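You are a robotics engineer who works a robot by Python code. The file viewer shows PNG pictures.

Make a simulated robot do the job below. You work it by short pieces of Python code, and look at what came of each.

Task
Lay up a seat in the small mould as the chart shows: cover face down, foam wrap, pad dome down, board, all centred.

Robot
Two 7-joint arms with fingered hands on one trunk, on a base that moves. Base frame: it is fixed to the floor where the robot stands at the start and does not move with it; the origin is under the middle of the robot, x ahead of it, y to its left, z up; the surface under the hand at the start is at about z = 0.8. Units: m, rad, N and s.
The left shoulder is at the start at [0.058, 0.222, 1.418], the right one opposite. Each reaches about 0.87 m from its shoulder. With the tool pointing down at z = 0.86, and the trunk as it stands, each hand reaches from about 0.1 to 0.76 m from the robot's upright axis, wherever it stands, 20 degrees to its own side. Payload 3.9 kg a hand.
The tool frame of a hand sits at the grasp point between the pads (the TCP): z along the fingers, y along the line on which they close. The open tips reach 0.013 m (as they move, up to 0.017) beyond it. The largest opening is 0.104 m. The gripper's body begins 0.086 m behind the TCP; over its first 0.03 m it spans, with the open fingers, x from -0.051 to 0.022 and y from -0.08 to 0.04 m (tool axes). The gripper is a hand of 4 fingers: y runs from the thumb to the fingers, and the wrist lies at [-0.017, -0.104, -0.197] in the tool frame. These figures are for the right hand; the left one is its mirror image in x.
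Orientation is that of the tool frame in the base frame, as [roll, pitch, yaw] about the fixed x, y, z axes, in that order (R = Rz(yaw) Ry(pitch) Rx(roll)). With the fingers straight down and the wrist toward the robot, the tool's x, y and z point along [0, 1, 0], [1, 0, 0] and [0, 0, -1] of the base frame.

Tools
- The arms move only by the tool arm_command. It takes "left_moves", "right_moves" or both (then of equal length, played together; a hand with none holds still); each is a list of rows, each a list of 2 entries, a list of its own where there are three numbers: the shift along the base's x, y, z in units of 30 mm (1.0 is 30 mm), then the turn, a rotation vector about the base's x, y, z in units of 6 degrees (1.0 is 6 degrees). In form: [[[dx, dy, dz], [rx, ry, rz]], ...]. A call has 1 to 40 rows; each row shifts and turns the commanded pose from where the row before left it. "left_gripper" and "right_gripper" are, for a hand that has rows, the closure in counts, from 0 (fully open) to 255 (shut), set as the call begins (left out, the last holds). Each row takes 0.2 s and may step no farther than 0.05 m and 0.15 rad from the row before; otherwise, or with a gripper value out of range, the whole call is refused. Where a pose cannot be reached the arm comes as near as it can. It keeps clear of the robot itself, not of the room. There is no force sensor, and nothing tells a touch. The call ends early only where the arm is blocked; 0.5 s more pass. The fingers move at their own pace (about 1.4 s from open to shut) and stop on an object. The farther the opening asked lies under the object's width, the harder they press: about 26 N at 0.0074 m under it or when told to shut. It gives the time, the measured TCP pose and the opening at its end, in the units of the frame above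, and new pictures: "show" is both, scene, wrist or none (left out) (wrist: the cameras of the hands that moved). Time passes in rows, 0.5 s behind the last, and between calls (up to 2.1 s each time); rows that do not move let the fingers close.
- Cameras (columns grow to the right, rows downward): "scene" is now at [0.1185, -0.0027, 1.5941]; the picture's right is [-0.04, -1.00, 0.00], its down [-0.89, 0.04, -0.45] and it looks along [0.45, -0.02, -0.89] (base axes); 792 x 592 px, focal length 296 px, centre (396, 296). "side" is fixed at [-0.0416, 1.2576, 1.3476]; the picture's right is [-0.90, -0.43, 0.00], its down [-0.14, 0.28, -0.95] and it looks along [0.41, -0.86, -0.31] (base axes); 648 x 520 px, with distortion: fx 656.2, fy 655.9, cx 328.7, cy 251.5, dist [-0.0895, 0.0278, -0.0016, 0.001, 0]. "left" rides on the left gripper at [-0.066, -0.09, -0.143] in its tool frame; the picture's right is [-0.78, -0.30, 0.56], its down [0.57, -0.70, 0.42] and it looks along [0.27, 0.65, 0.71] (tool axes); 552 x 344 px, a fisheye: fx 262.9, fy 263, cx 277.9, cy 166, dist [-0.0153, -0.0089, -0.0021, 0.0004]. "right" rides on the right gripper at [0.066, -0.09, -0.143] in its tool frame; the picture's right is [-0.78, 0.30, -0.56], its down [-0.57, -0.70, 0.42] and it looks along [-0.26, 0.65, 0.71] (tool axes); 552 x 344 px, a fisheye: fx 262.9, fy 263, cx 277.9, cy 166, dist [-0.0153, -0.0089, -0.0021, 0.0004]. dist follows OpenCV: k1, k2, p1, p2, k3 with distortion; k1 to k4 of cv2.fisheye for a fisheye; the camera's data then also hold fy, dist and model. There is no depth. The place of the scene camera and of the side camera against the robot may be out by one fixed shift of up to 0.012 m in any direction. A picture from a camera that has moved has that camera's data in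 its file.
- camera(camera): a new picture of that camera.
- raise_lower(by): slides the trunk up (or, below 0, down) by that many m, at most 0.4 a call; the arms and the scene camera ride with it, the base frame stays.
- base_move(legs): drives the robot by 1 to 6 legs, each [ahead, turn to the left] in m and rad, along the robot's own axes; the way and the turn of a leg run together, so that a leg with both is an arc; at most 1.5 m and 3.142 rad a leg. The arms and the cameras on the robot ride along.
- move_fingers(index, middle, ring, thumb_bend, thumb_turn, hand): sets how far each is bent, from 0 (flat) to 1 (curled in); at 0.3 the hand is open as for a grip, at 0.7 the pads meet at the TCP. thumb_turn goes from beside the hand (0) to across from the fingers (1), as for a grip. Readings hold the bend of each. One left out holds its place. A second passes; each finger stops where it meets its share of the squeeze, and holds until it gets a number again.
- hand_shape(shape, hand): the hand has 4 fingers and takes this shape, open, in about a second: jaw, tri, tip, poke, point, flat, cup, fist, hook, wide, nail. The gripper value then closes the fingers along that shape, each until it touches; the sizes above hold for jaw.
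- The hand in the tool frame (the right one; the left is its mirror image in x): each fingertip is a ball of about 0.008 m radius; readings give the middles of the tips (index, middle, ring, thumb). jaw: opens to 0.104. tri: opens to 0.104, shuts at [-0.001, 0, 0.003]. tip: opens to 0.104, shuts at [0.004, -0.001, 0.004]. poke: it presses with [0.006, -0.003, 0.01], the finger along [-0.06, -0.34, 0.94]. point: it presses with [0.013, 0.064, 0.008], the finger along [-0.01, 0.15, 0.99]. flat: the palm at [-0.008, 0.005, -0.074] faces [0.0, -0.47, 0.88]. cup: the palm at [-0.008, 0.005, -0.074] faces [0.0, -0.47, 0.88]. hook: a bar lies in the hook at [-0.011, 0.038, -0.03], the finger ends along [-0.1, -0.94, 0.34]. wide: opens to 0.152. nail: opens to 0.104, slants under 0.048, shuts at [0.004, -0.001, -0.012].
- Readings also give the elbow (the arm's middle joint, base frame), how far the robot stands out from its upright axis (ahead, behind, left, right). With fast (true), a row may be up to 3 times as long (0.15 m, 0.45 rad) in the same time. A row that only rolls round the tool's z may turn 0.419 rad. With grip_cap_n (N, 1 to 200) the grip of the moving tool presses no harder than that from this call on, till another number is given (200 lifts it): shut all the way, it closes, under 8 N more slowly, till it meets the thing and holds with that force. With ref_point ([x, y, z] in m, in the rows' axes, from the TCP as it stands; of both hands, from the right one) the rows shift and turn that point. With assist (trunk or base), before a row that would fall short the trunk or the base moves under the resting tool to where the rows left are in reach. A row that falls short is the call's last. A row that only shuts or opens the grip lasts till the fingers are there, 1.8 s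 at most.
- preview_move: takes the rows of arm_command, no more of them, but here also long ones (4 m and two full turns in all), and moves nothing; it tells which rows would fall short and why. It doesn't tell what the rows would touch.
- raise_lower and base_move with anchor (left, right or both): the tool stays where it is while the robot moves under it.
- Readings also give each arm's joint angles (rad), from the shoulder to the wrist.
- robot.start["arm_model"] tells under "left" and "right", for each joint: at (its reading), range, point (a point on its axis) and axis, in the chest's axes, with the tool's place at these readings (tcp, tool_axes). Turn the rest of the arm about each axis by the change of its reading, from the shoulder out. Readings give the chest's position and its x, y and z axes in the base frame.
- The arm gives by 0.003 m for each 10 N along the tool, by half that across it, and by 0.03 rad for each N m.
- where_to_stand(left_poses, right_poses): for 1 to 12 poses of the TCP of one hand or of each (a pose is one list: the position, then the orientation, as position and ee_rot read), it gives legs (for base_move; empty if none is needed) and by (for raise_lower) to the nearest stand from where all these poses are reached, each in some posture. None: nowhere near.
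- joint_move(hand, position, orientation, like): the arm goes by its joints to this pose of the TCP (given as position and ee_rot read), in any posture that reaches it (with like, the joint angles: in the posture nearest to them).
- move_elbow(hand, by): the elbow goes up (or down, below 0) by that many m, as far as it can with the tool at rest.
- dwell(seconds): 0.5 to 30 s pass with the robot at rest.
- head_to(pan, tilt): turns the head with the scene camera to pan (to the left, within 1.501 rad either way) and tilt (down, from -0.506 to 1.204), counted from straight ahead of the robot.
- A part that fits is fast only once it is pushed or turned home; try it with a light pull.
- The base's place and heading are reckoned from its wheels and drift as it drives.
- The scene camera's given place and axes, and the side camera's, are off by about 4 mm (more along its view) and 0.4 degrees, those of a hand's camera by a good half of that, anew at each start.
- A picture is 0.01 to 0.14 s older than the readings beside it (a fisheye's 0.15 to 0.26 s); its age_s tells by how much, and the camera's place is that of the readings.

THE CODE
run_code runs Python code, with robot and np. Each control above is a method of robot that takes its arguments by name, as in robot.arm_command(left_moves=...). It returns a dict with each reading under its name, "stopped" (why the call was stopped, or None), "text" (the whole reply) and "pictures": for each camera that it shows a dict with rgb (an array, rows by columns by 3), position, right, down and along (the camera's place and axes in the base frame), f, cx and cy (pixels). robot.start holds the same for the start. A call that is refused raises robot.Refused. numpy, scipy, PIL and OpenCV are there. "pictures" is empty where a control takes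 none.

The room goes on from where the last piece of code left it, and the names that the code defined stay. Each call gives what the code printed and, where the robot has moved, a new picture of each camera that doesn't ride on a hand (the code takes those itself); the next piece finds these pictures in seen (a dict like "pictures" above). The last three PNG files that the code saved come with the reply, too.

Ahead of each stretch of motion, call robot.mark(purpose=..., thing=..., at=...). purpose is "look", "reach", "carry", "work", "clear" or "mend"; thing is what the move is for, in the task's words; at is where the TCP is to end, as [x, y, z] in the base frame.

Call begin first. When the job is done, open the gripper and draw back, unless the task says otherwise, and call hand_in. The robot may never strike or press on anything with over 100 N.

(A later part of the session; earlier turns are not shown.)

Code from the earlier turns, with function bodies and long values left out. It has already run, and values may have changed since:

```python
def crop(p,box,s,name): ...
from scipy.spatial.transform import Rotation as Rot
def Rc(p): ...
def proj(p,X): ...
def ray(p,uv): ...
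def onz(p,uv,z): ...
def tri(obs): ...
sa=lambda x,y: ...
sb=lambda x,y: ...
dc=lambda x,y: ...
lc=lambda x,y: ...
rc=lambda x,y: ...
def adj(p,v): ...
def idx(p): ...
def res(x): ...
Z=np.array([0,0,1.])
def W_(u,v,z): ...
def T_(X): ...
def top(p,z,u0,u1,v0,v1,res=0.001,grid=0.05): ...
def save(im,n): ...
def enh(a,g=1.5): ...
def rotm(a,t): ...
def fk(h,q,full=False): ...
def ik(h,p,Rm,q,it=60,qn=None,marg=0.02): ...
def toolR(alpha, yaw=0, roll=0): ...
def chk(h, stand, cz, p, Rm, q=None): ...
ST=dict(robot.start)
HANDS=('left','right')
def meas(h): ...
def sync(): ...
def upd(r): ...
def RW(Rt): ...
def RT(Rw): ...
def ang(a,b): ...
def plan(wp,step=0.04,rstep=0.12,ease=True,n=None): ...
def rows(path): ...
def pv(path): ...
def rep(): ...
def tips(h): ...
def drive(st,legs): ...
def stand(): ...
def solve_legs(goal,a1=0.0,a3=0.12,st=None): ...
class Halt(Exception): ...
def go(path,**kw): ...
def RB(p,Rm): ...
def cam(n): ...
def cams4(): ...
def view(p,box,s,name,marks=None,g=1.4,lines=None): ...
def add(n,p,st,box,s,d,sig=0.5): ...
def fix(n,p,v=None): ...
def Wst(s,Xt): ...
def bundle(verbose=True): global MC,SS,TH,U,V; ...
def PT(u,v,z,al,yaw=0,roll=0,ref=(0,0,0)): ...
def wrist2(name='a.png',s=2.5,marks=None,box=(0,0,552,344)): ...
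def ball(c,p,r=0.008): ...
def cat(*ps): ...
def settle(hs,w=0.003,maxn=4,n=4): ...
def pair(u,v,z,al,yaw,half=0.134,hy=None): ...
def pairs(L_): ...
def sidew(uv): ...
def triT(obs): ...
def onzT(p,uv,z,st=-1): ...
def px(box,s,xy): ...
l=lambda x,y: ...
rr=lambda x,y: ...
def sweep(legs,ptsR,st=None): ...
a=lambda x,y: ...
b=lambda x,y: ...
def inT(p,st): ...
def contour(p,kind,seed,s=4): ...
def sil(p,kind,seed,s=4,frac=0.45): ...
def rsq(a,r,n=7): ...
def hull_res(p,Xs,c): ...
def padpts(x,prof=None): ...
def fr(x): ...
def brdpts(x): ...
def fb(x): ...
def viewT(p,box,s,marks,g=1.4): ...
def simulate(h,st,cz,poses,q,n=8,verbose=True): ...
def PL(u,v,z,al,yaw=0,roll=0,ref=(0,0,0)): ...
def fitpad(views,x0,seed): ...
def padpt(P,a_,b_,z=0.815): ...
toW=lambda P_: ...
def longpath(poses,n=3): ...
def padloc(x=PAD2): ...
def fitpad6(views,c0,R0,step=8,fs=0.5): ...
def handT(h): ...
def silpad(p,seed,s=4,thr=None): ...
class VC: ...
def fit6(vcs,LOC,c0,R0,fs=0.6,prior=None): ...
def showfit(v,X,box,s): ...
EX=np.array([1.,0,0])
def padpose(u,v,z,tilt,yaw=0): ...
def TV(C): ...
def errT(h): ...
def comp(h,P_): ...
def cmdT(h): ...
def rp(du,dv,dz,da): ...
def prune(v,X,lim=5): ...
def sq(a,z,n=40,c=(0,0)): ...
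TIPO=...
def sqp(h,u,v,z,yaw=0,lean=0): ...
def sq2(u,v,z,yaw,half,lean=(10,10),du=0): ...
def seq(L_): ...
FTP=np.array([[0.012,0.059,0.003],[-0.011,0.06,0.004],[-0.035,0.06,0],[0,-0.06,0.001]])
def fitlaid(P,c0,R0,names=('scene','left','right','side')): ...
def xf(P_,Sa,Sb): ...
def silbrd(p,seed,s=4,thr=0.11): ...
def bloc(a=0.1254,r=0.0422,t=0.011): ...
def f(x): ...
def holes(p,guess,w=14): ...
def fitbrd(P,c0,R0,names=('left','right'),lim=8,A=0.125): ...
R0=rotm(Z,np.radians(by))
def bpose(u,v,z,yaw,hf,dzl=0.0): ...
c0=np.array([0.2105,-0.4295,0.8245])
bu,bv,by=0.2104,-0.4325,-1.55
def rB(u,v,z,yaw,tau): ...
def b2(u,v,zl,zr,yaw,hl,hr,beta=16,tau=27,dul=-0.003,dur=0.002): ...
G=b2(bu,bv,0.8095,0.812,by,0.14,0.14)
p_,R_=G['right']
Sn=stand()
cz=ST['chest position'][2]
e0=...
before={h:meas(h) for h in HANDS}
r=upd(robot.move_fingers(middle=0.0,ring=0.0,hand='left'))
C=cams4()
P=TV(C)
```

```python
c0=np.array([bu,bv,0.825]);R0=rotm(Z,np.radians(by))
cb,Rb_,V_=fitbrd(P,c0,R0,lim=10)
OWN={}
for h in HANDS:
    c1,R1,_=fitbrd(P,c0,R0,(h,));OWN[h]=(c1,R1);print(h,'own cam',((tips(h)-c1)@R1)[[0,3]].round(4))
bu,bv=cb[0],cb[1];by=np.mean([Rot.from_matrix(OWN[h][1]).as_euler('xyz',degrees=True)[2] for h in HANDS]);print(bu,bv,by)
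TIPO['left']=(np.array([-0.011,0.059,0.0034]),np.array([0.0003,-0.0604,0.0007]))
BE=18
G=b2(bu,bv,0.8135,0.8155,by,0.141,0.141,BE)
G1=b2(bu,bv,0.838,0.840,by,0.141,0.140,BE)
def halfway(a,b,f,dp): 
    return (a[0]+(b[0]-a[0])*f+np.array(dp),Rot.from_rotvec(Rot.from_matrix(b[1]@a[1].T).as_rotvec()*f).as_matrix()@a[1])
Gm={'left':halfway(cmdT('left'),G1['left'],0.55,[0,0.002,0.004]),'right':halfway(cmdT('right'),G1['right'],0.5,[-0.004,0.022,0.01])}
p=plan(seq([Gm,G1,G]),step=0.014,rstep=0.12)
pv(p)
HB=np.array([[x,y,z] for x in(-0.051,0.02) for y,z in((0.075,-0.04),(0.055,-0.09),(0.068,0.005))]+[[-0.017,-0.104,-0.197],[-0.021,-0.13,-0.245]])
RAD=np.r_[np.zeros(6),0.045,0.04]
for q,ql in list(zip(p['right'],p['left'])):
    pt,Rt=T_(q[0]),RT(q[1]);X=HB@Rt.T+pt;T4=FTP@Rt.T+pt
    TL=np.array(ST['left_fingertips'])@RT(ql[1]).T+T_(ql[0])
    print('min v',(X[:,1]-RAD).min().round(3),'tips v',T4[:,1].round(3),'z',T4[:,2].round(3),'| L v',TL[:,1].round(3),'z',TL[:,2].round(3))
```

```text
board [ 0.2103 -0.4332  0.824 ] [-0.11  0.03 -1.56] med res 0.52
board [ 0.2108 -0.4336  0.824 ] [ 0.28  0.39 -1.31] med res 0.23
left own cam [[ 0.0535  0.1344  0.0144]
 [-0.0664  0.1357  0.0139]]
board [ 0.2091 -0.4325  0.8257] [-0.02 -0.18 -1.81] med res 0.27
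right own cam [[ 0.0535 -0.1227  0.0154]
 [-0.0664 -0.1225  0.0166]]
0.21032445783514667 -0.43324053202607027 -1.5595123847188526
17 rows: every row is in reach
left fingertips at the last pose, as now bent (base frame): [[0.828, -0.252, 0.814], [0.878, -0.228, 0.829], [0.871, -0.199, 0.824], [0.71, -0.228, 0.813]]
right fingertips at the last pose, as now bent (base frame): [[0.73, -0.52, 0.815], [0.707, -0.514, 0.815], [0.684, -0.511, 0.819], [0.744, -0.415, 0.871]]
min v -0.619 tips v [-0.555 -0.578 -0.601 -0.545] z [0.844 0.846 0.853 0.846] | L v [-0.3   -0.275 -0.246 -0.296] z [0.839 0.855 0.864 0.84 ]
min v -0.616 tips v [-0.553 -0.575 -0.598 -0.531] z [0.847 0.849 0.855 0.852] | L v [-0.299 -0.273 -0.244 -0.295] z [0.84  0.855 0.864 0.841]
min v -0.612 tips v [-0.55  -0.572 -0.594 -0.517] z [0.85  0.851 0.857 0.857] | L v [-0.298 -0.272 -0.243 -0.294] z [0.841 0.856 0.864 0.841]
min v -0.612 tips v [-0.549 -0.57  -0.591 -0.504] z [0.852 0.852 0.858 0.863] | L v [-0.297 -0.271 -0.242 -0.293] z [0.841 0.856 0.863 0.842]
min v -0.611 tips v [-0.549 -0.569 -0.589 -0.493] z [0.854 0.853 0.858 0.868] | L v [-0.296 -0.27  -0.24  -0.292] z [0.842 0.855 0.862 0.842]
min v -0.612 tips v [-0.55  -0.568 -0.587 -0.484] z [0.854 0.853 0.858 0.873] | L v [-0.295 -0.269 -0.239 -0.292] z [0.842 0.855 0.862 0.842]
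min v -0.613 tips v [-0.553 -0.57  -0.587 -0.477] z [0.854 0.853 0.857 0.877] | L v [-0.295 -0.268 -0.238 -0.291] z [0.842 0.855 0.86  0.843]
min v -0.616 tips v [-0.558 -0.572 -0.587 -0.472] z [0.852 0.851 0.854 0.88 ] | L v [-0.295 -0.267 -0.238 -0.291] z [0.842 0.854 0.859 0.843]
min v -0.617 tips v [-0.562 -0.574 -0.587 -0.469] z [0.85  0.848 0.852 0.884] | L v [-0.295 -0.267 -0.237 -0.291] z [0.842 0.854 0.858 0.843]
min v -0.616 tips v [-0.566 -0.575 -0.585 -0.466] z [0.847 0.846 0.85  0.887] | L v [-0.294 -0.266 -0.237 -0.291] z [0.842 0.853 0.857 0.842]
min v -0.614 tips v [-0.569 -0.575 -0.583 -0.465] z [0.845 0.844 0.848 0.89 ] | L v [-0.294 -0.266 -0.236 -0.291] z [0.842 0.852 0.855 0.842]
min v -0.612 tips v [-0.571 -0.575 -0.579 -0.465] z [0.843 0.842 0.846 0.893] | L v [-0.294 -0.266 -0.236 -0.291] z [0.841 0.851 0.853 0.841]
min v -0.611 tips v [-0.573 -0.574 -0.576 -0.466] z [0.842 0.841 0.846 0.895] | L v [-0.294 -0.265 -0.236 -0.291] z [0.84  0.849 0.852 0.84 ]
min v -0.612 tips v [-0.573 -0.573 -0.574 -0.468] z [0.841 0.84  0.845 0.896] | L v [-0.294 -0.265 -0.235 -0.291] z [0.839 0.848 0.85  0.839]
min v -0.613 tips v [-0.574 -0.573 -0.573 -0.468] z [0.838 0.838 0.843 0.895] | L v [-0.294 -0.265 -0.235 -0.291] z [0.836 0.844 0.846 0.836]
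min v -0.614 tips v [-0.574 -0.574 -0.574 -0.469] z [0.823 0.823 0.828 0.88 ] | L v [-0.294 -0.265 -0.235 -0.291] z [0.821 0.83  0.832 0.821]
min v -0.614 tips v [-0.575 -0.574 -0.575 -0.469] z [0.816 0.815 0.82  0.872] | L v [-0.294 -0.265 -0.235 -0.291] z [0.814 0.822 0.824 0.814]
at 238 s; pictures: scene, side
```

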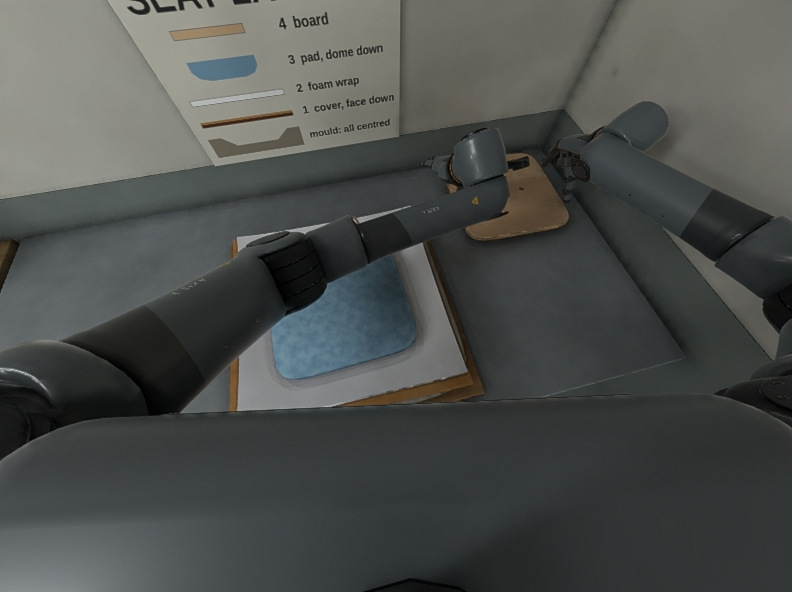

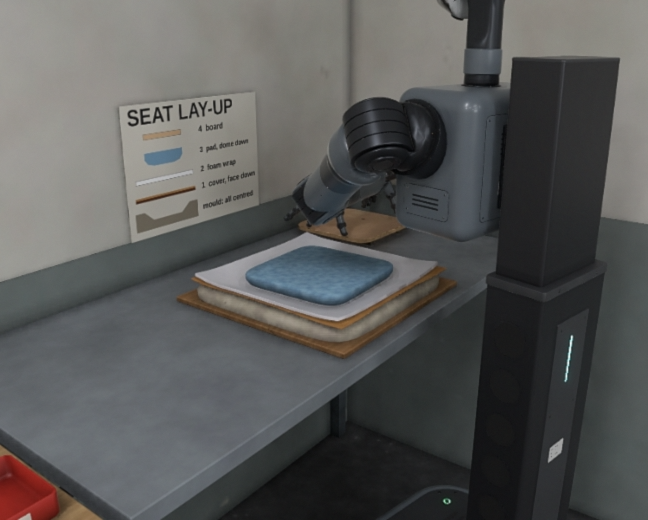

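```python
robot.mark(purpose='mend',thing='board (grip anew under its edges)',at=[float(x) for x in p['right'][-1][0]])
r=go(p)
print(tips('left').round(4),tips('right').round(4),ST['left_bend'],ST['right_bend'],ST['stands out'])
C=cams4();P=TV(C)
save(view(C['scene'],(380,60,700,300),3.8,None),'a.png')
save(np.vstack([view(C[h],(0,0,552,344),2,None) for h in HANDS]),'b.png')
save(view(C['side'],(280,170,430,260),8,None),'c.png')
def holes(p,guess,w=14):
    o=[]
    for g in guess:
        uv=proj(p,g)[0];x,y=int(round(uv[0])),int(round(uv[1]));H,W=p['rgb'].shape[:2]
        if not(w<x<W-w and w<y<H-w): o.append(None);continue
        im=p['rgb'][y-w:y+w+1,x-w:x+w+1].astype(float).sum(2);bg=np.median(im)
        m=np.clip((0.85*bg-im)/(0.2*bg),0,1);yy,xx=np.mgrid[-w:w+1,-w:w+1];m*=(xx**2+yy**2<=w*w)
        edge=(m*(xx**2+yy**2>(w-2)**2)).sum()
        o.append(None if m.sum()<15 or edge>3 or bg<170 else np.array([x+(m*xx).sum()/m.sum(),y+(m*yy).sum()/m.sum()]))
    return o
def own(c0,R0,lim=10):
    for h in HANDS:
        try:
            c1,R1,v_=fitbrd(P,c0,R0,(h,),lim);OWN[h]=(c1,R1,v_[h]);print(h,'tips in board',((tips(h)-c1)@R1)[[0,3] if h=='left' else [0,1,2]].round(4))
        except Exception as e: print(h,'fit failed',e)
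own(np.array([bu,bv,0.825]),rotm(Z,np.radians(by)))
```

```text
left T [ 0.2123 -0.2868  0.8137] err mm [ 0.8 -0.3 -0.1] rot [ 0.004 -0.     0.001] w 0.1053 q [ 0.88  0.1  -1.11  1.22  0.18 -1.19  1.68] elb [-0.04  0.1   1.  ]
right T [ 0.2121 -0.5239  0.8455] err mm [-0.  -0.9 -0.2] rot [ 0.002  0.002 -0.   ] w 0.0941 q [ 0.93  0.7  -0.65  0.91  0.86 -1.62  1.62] elb [-0.13 -0.43  1.08]
t 242.3 chest [0.233, 0.123, 1.1778] base [0.2348, 0.1277, -0.371]
[[ 0.272  -0.2941  0.8134]
 [ 0.3172 -0.2627  0.8292]
 [ 0.3057 -0.2356  0.8242]
 [ 0.152  -0.2909  0.8134]] [[ 0.2204 -0.575   0.8148]
 [ 0.1974 -0.5744  0.8155]
 [ 0.1725 -0.5745  0.8194]
 [ 0.2165 -0.4696  0.872 ]] [0.3, 0.0, 0.0, 0.32, 0.98] [0.31, 0.3, 0.3, 0.35, 0.98] [0.768, 0.243, 0.286, 0.46]
board [ 0.2101 -0.4335  0.8233] [ 0.16  0.36 -1.56] med res 0.21
left tips in board [[ 0.0581  0.141  -0.0099]
 [-0.0618  0.1409 -0.0107]]
board [ 0.2228 -0.4376  0.8295] [ 2.85  8.48 -2.22] med res 0.86
right tips in board [[ 0.0051 -0.1379 -0.0072]
 [-0.0178 -0.1383 -0.0099]
 [-0.0429 -0.1393 -0.0096]]
at 243 s; pictures: scene, side, a.png, b.png, c.png
```

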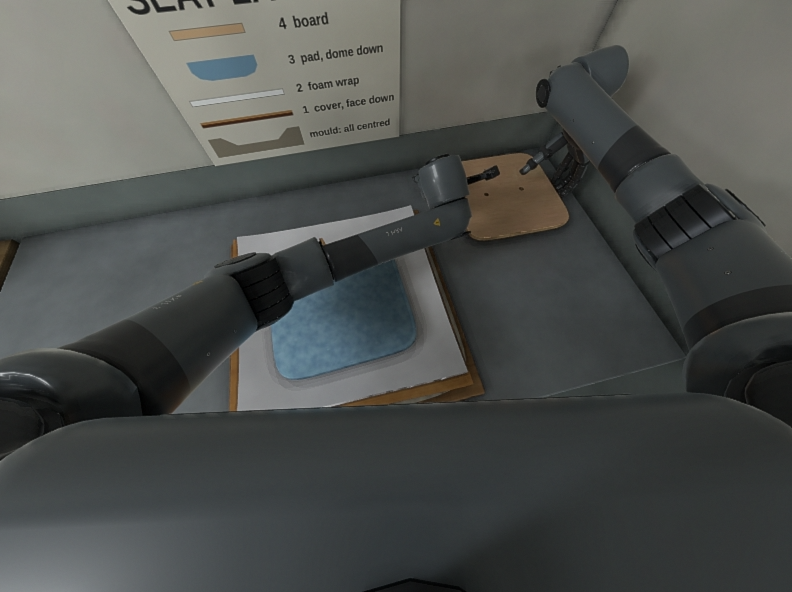

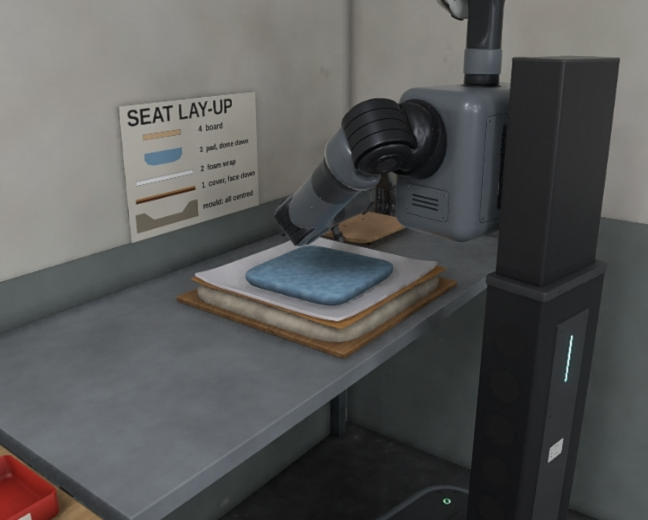

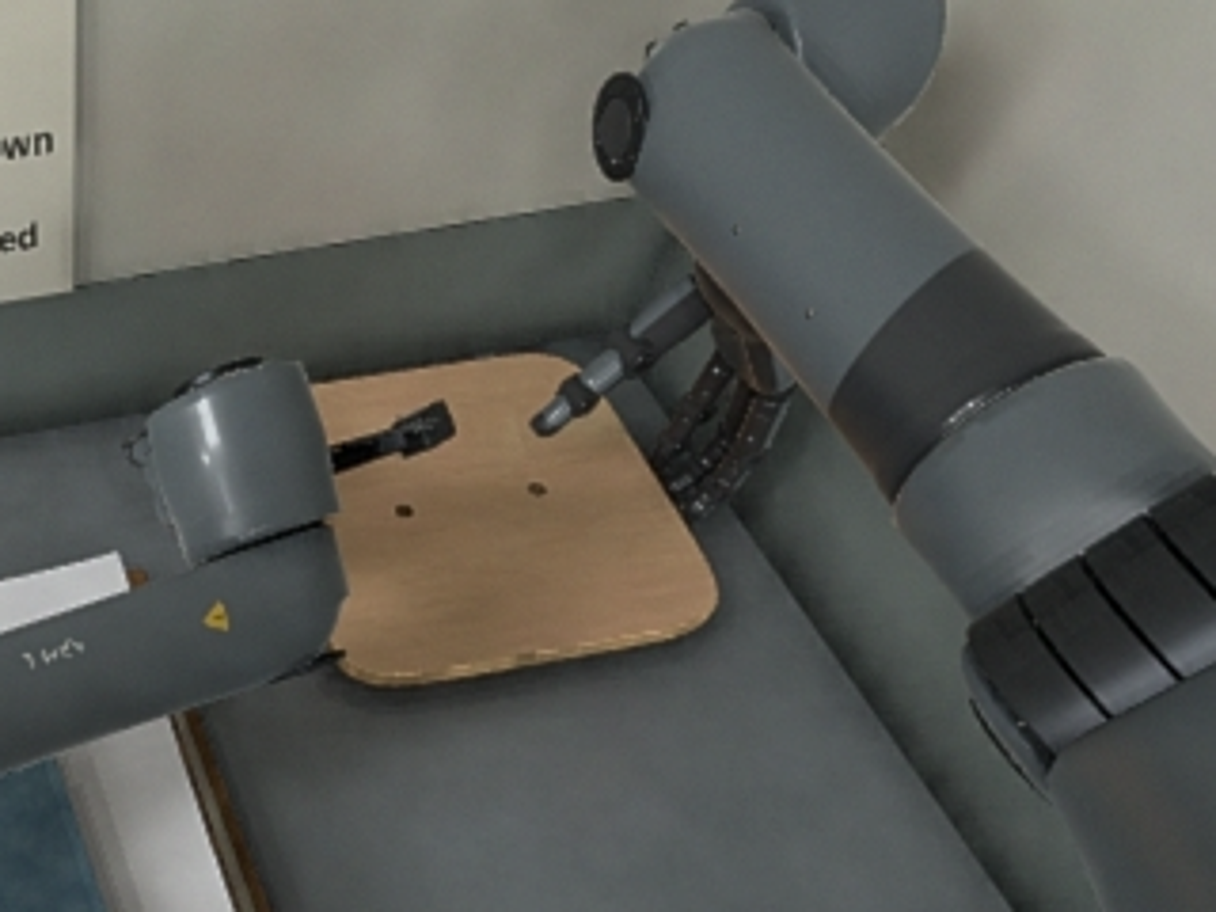

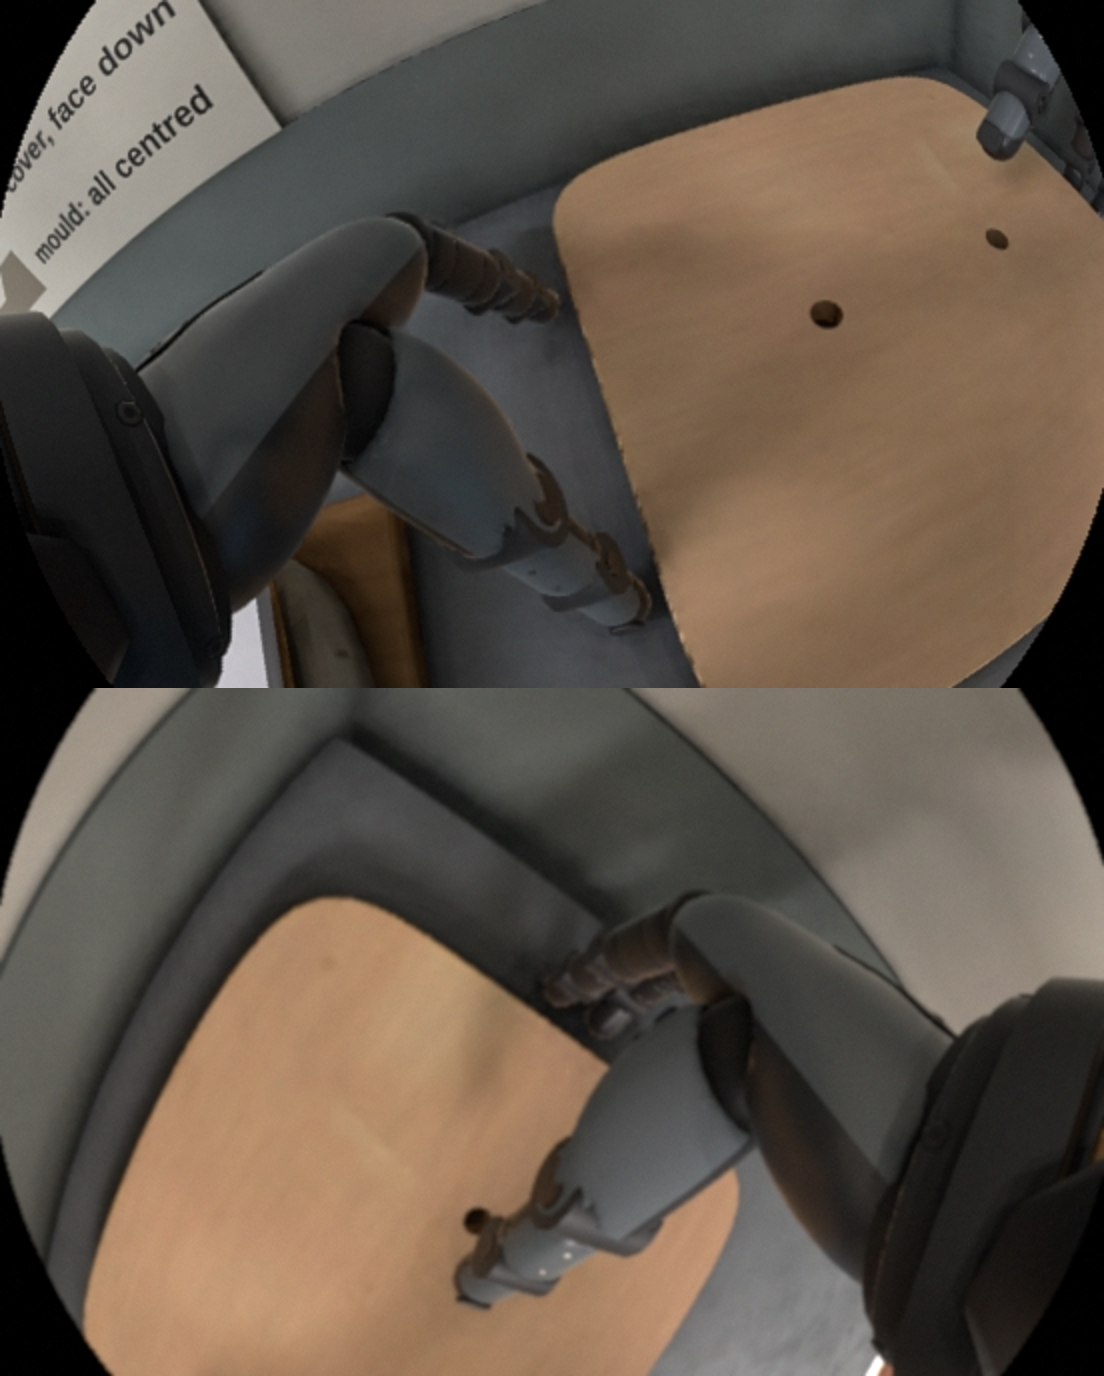

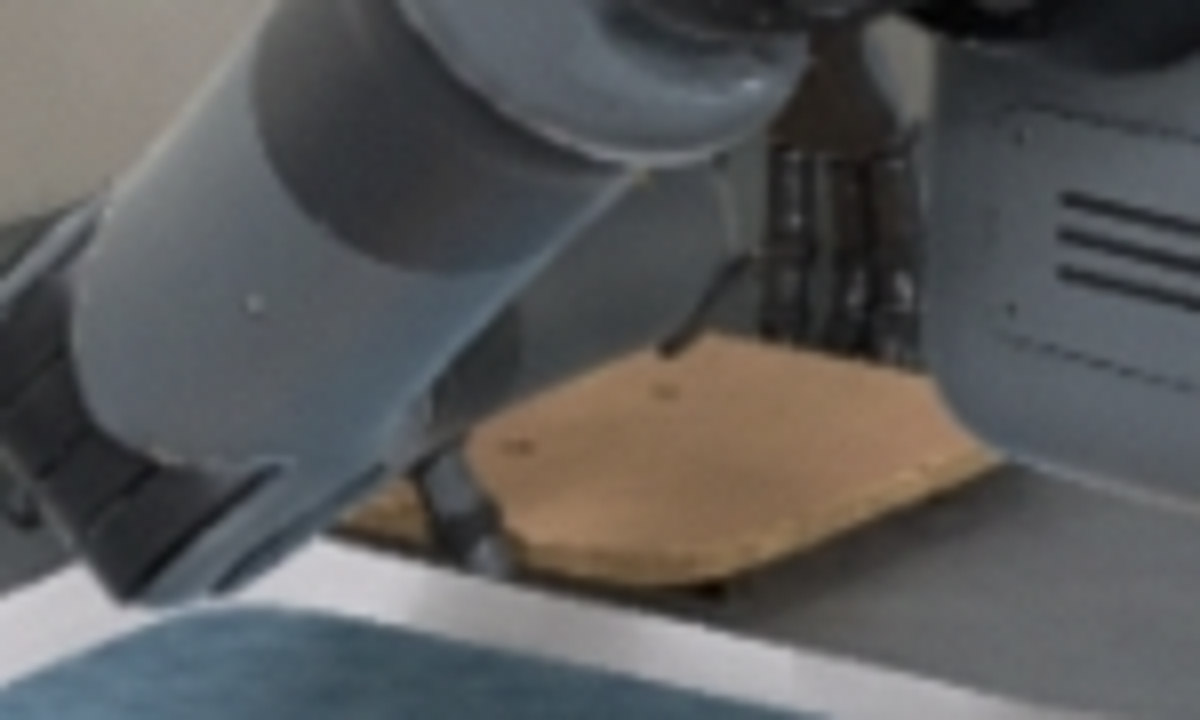

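```python
ZL,ZR=0.810,0.8125
Ls=[b2(bu,bv,ZL+dz,ZR+dz,by,hf,hf,BE) for dz,hf in [(0.001,0.139),(0,0.135),(0,0.1315),(0,0.129),(0,0.1275)]]
pa=seq(Ls)
r=go(pa)
print(tips('left').round(4),tips('right').round(4),ST['left_bend'],ST['right_bend'],ST['left_fingertips'],ST['right_fingertips'])
C=cams4();P=TV(C)
save(np.vstack([view(C[h],(0,0,552,344),2,None) for h in HANDS]),'b.png')
c1,R1,v_=fitbrd(P,np.array([bu,bv,0.824]),rotm(Z,np.radians(by)),('left',))
print(((tips('left')-c1)@R1)[[0,3]].round(4),((tips('right')-c1)@R1)[:3].round(4))
```

```text
left T [ 0.2143 -0.2979  0.8096] err mm [ 3.2  2.1 -0.7] rot [0.006 0.002 0.003] w 0.1055 q [ 0.9   0.06 -1.12  1.15  0.19 -1.18  1.69] elb [-0.04  0.09  1.  ]
right T [ 0.2123 -0.5125  0.8409] err mm [-0.2 -3.  -1.8] rot [-0.002  0.004 -0.002] w 0.0948 q [ 0.92  0.69 -0.65  0.94  0.85 -1.64  1.65] elb [-0.13 -0.43  1.07]
t 246.4 chest [0.2332, 0.1231, 1.1777] base [0.2348, 0.1278, -0.371]
[[ 0.274  -0.3051  0.8092]
 [ 0.3192 -0.2736  0.825 ]
 [ 0.3076 -0.2465  0.82  ]
 [ 0.1535 -0.3005  0.8087]] [[ 0.2197 -0.5665  0.8111]
 [ 0.1961 -0.5642  0.8107]
 [ 0.1734 -0.5656  0.8156]
 [ 0.2169 -0.4582  0.8672]] [0.3, 0.0, 0.0, 0.31, 0.99] [0.29, 0.3, 0.29, 0.35, 0.98] [[-0.011, 0.059, 0.0034], [0.0108, 0.1062, -0.0206], [0.0389, 0.0967, -0.0243], [0.0022, -0.0608, 0.0008]] [[0.0119, 0.061, 0.0018], [-0.0117, 0.0608, 0.0039], [-0.0346, 0.0614, -0.0006], [0.0003, -0.0605, 0.0011]]
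board [ 0.2098 -0.4366  0.825 ] [ 0.16  0.27 -1.7 ] med res 0.23
[[ 0.0603  0.1334 -0.016 ]
 [-0.0602  0.1344 -0.017 ]] [[ 0.0138 -0.1296 -0.0135]
 [-0.0098 -0.1279 -0.0141]
 [-0.0325 -0.13   -0.0092]]
at 247 s; pictures: scene, side, b.png
```

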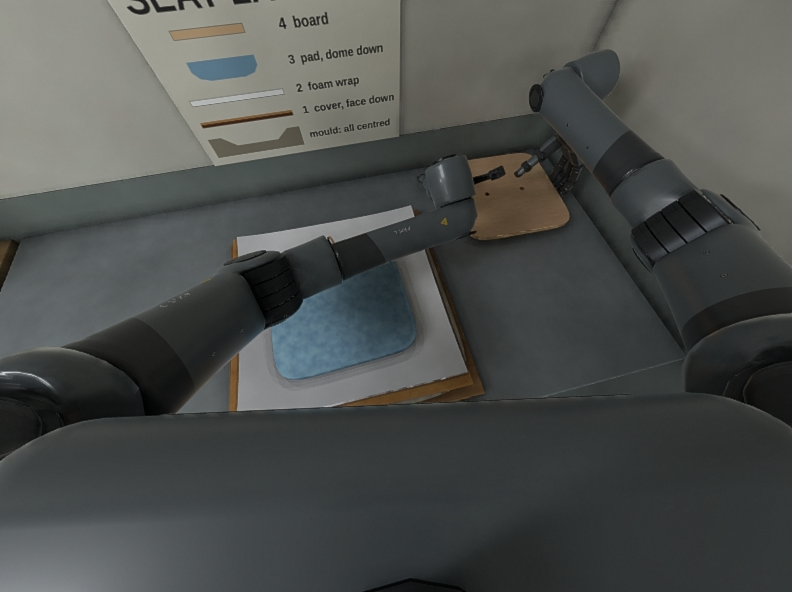

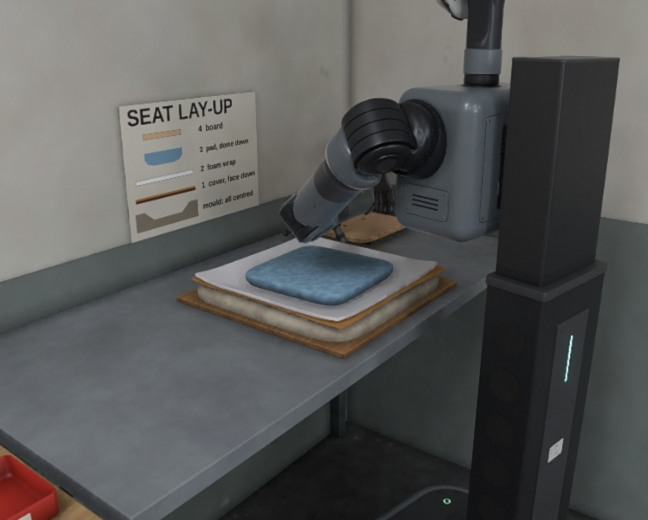

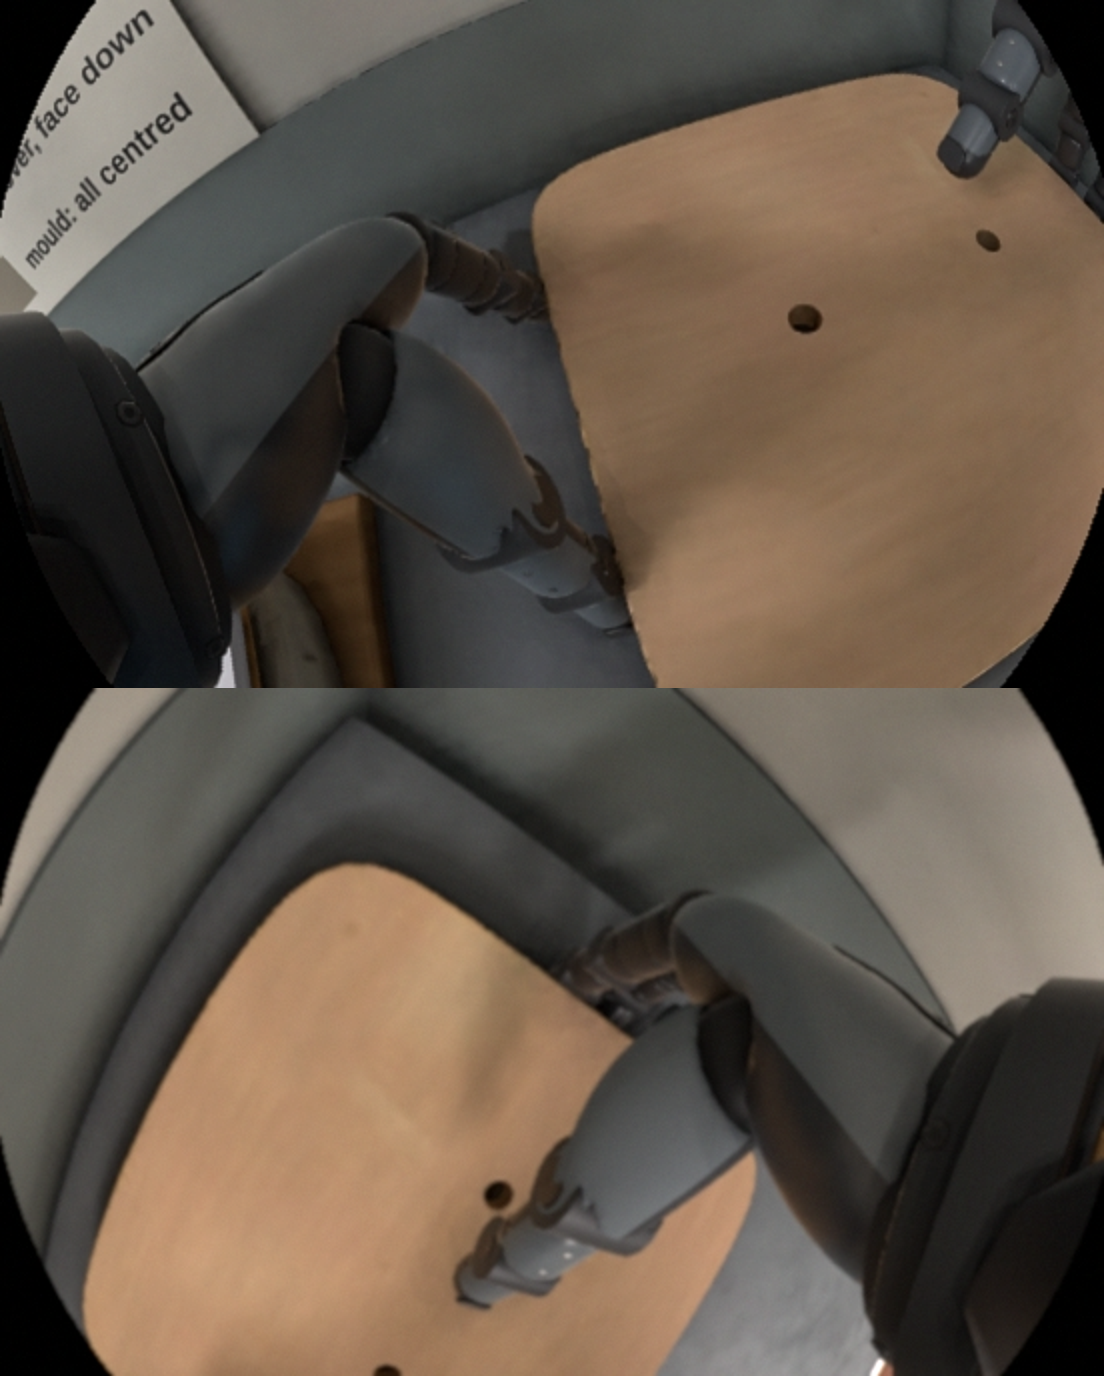

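```python
HF=0.1268
Ls=[b2(bu+du,bv+dv,ZL+dz,ZR+dz,by,HF,HF,BE) for du,dv,dz in [(0,0,0.002),(0,0,0.007),(0,0.0005,0.014),(-0.001,0.001,0.021),(-0.002,0.002,0.026)]]
pa=seq(Ls)
robot.mark(purpose='carry',thing='board',at=[float(x) for x in pa['right'][-1][0]])
r=go(pa)
print(tips('left').round(4),tips('right').round(4),ST['left_bend'],ST['right_bend'])
C=cams4();P=TV(C)
save(np.vstack([view(C[h],(0,0,552,344),2,None) for h in HANDS]),'b.png')
save(view(C['side'],(280,170,430,260),8,None),'c.png')
def chkb(c0,R0,lim=10):
    c1,R1,v_=fitbrd(P,np.array(c0),R0,('left',),lim)
    print(((tips('left')-c1)@R1)[[0,3]].round(4),((tips('right')-c1)@R1)[:3].round(4));return c1,R1
c1,R1=chkb([bu-0.002,bv-0.0015,0.85],rotm(Z,np.radians(by)))
```

```text
left T [ 0.2113 -0.2952  0.8339] err mm [ 2.2  3.4 -2.4] rot [0.009 0.    0.008] w 0.1055 q [ 0.91  0.08 -1.08  1.23  0.2  -1.24  1.67] elb [-0.03  0.09  1.01]
right T [ 0.2084 -0.512   0.8658] err mm [-2.  -5.2 -2.9] rot [-0.006  0.006 -0.006] w 0.0943 q [ 0.91  0.72 -0.62  1.02  0.85 -1.7   1.68] elb [-0.14 -0.44  1.08]
t 248.6 chest [0.2336, 0.1227, 1.1777] base [0.2348, 0.1278, -0.371]
[[ 0.271  -0.3022  0.8335]
 [ 0.316  -0.2706  0.8495]
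 [ 0.3044 -0.2435  0.8447]
 [ 0.151  -0.297   0.832 ]] [[ 0.2167 -0.5603  0.8365]
 [ 0.1926 -0.5616  0.8364]
 [ 0.1691 -0.5625  0.8405]
 [ 0.2133 -0.4576  0.8919]] [0.3, 0.0, 0.0, 0.32, 1.0] [0.33, 0.31, 0.31, 0.35, 0.98]
board [ 0.208  -0.4312  0.8506] [-0.64 -0.21 -2.35] med res 0.26
[[ 0.0576  0.1317 -0.0158]
 [-0.0626  0.1319 -0.0169]] [[ 0.0139 -0.1285 -0.0156]
 [-0.0101 -0.1307 -0.0156]
 [-0.0335 -0.1327 -0.0114]]
at 249 s; pictures: scene, side, b.png, c.png
```

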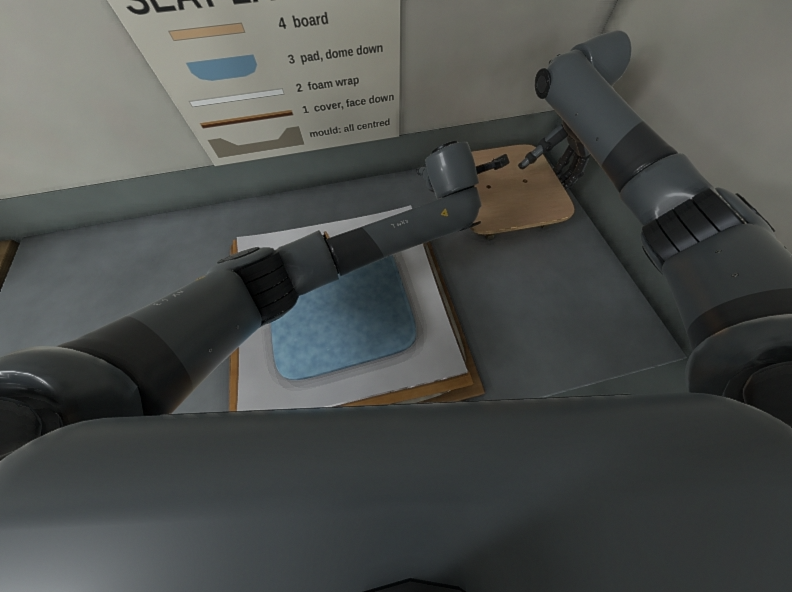

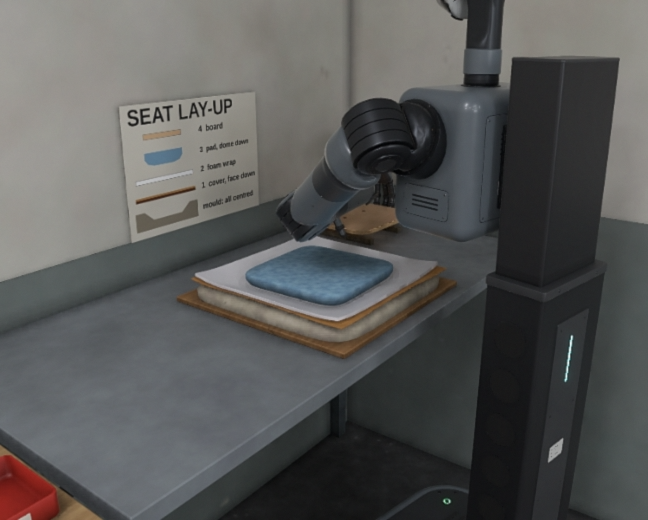

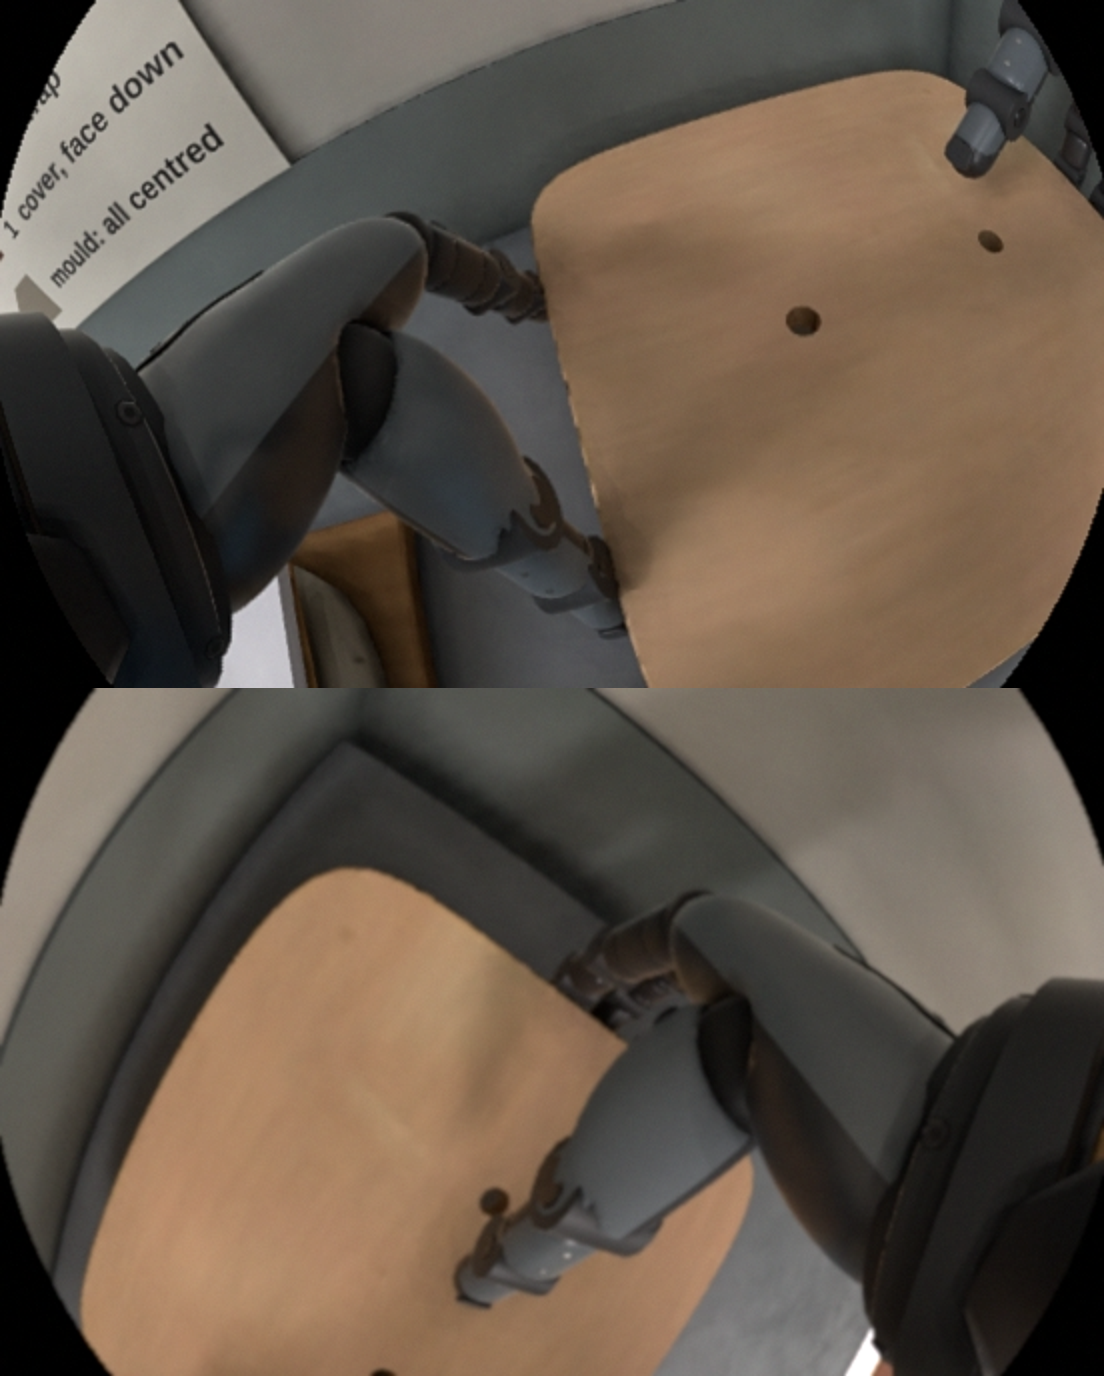

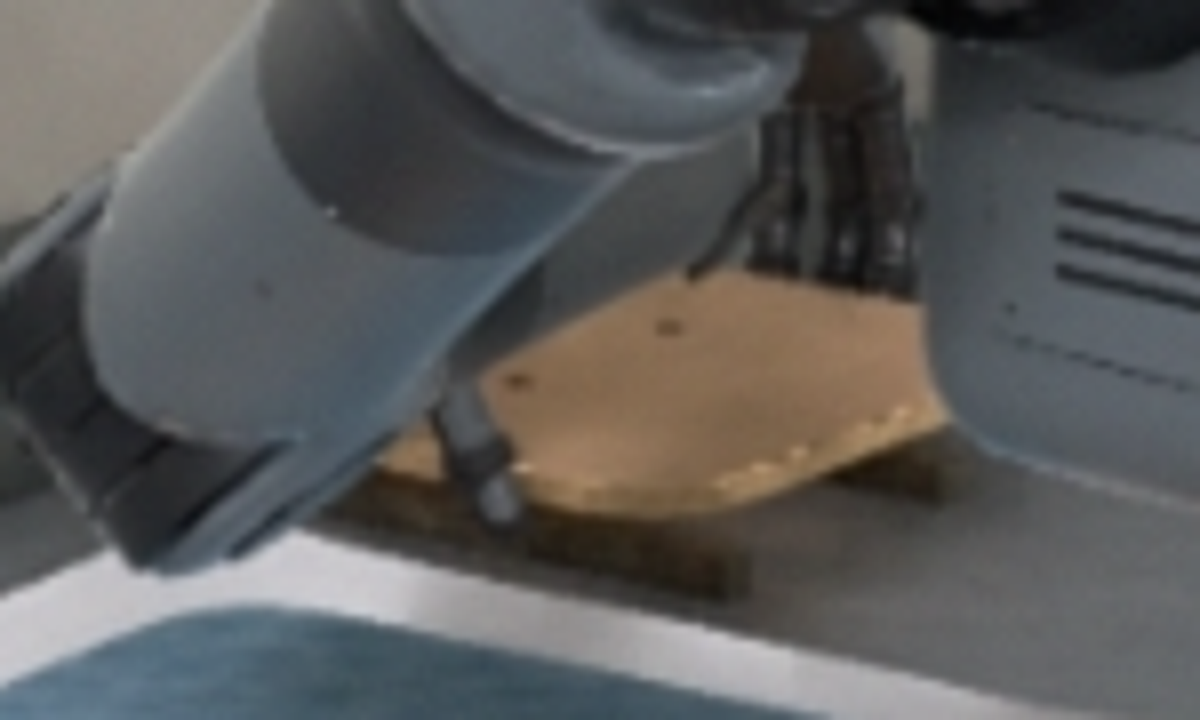

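```python
cur={h:cmdT(h) for h in HANDS};Bc=np.array([bu-0.002,bv+0.002,0.8505]);Byaw=by
def rigid(ref,B0,y0,B1,y1):
    M=rotm(Z,np.radians(y1-y0));return {h:(M@(ref[h][0]-B0)+B1,M@ref[h][1]) for h in HANDS}
Sn=stand();cz=ST['chest position'][2]
for lg,up_ in (([-0.2,0.2],0.0),([-0.2,0.2],0.07),([-0.2,0.35],0.07),([-0.24,0.3],0.07),([-0.24,0.3],0.0)):
    S=drive(Sn,[lg]);Rb=rotm(Z,np.radians(S[2]))
    B0=xf((Bc+[0,0,0.07],np.eye(3)),Sn,S)[0];y0=Byaw+S[2]-Sn[2];print(lg,up_,S.round(3),B0.round(3),round(y0,1))
    for h in HANDS:
        q=np.array(ST[h+'_joint angles']);worst=0
        for B1,y1 in [(B0+(np.array([0,0,0.92])-B0)*f,y0+(2-y0)*f) for f in np.linspace(0,1,8)]+[(np.array([0,0,0.87]),2)]:
            pp,RR=rigid(cur,Bc,Byaw,B1,y1)[h]
            q,e,PP=ik(h,Rb.T@(pp-np.array([S[0],S[1],cz+up_])),Rb.T@RR,q,it=40,qn=q.copy());worst=max(worst,e)
        print('  ',h,q.round(2),round(worst,4),'elbow',(Rb@PP[3]+[S[0],S[1],cz+up_]).round(2),'sw',np.linalg.norm(PP[5]-PP[1]).round(3))
```

```text
[-0.2, 0.2] 0.0 [-0.575  0.    -0.142] [ 0.08  -0.286  0.921] 9.9
   left [ 0.48  0.99 -0.86  2.07  0.46 -1.04  1.4 ] 0.0 elbow [-0.37  0.44  1.04] sw 0.402
   right [ 1.55  0.79 -1.64  1.66  1.64 -1.4   2.7 ] 0.0 elbow [-0.22 -0.33  1.22] sw 0.515
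[-0.2, 0.2] 0.07 [-0.575  0.    -0.142] [ 0.08  -0.286  0.921] 9.9
   left [ 0.35  0.84 -0.84  1.91  0.31 -0.95  1.33] 0.0 elbow [-0.39  0.42  1.06] sw 0.433
   right [ 1.29  0.71 -1.49  1.57  1.41 -1.44  2.69] 0.0 elbow [-0.22 -0.33  1.22] sw 0.531
[-0.2, 0.35] 0.07 [-0.575 -0.015  8.453] [ 0.115 -0.2    0.921] 18.5
   left [ 0.52  0.72 -0.96  1.79  0.37 -0.93  1.25] 0.0 elbow [-0.4   0.4   1.06] sw 0.461
   right [ 1.2   0.91 -1.44  1.72  1.39 -1.45  2.78] 0.0 elbow [-0.2  -0.34  1.22] sw 0.502
[-0.24, 0.3] 0.07 [-0.615 -0.008  5.588] [ 0.065 -0.228  0.921] 15.6
   left [ 0.57  0.7  -0.94  1.69  0.42 -0.9   1.24] 0.0 elbow [-0.41  0.39  1.06] sw 0.486
   right [ 1.27  0.76 -1.47  1.48  1.43 -1.44  2.64] 0.0 elbow [-0.23 -0.31  1.22] sw 0.547
[-0.24, 0.3] 0.0 [-0.615 -0.008  5.588] [ 0.065 -0.228  0.921] 15.6
   left [ 0.69  0.83 -0.96  1.84  0.55 -1.    1.3 ] 0.0 elbow [-0.39  0.41  1.04] sw 0.458
   right [ 1.51  0.85 -1.61  1.57  1.64 -1.42  2.65] 0.0 elbow [-0.23 -0.31  1.22] sw 0.532
at 249 s; pictures: none, as the robot has not moved
```

```python
lg=[-0.24,0.3];S2=drive(Sn,[lg])
def ease(n): 
    t=np.linspace(0,1,n+1)[1:];return 0.5*(t*t*(3-2*t))+0.5*t
B1=Bc+[-0.012,0.015,0.07]
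Ls=[rigid(cur,Bc,Byaw,Bc+(B1-Bc)*np.array([f*f,f*f,f]),Byaw) for f in ease(6)]
# preview of the later carry, as the arms would make it from the new stand
top_=Ls[-1];B0=xf((B1,np.eye(3)),Sn,S2)[0];y0=Byaw+S2[2]-Sn[2]
later=[rigid(cur,Bc,Byaw,B0+(np.array([0,0,0.91])-B0)*f,y0+(2-y0)*f) for f in ease(12)]+[rigid(cur,Bc,Byaw,np.array([0,0,0.868]),2)]
r=pv(seq(Ls+[{h:xf(x[h],S2,Sn) for h in HANDS} for x in later]))
if 'every row is in reach' in r['text']:
    robot.mark(purpose='carry',thing='board',at=[float(x) for x in toW(later[-1]['right'])[0]])
    go(seq(Ls))
    C=cams4();P=TV(C);c1,R1=chkb(B1,R1)
    save(np.vstack([view(C[h],(0,0,552,344),2,None) for h in HANDS]),'b.png')
```

```text
19 rows: every row is in reach
left fingertips at the last pose, as now bent (base frame): [[0.892, -0.053, 0.854], [0.947, -0.041, 0.869], [0.947, -0.012, 0.864], [0.785, 0.0, 0.852]]
right fingertips at the last pose, as now bent (base frame): [[0.748, -0.262, 0.856], [0.725, -0.255, 0.855], [0.704, -0.245, 0.859], [0.784, -0.167, 0.911]]
left T [ 0.201  -0.2825  0.904 ] err mm [ 3.9  1.2 -2.3] rot [0.009 0.    0.008] w 0.1055 q [ 0.95  0.17 -1.03  1.45  0.27 -1.42  1.65] elb [-0.02  0.11  1.02]
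right T [ 0.1979 -0.4979  0.9369] err mm [-0.6 -6.1 -1.8] rot [-0.007  0.004 -0.007] w 0.0946 q [ 0.92  0.81 -0.56  1.23  0.91 -1.87  1.75] elb [-0.15 -0.46  1.09]
t 253.1 chest [0.2332, 0.1231, 1.1773] base [0.2348, 0.1278, -0.371]
board [ 0.1955 -0.4164  0.9216] [-0.82 -0.24 -2.55] med res 0.3
[[ 0.0594  0.13   -0.0164]
 [-0.0615  0.1309 -0.017 ]] [[ 0.0164 -0.129  -0.0159]
 [-0.008  -0.1324 -0.0167]
 [-0.0318 -0.1331 -0.0119]]
at 254 s; pictures: scene, side, b.png
```

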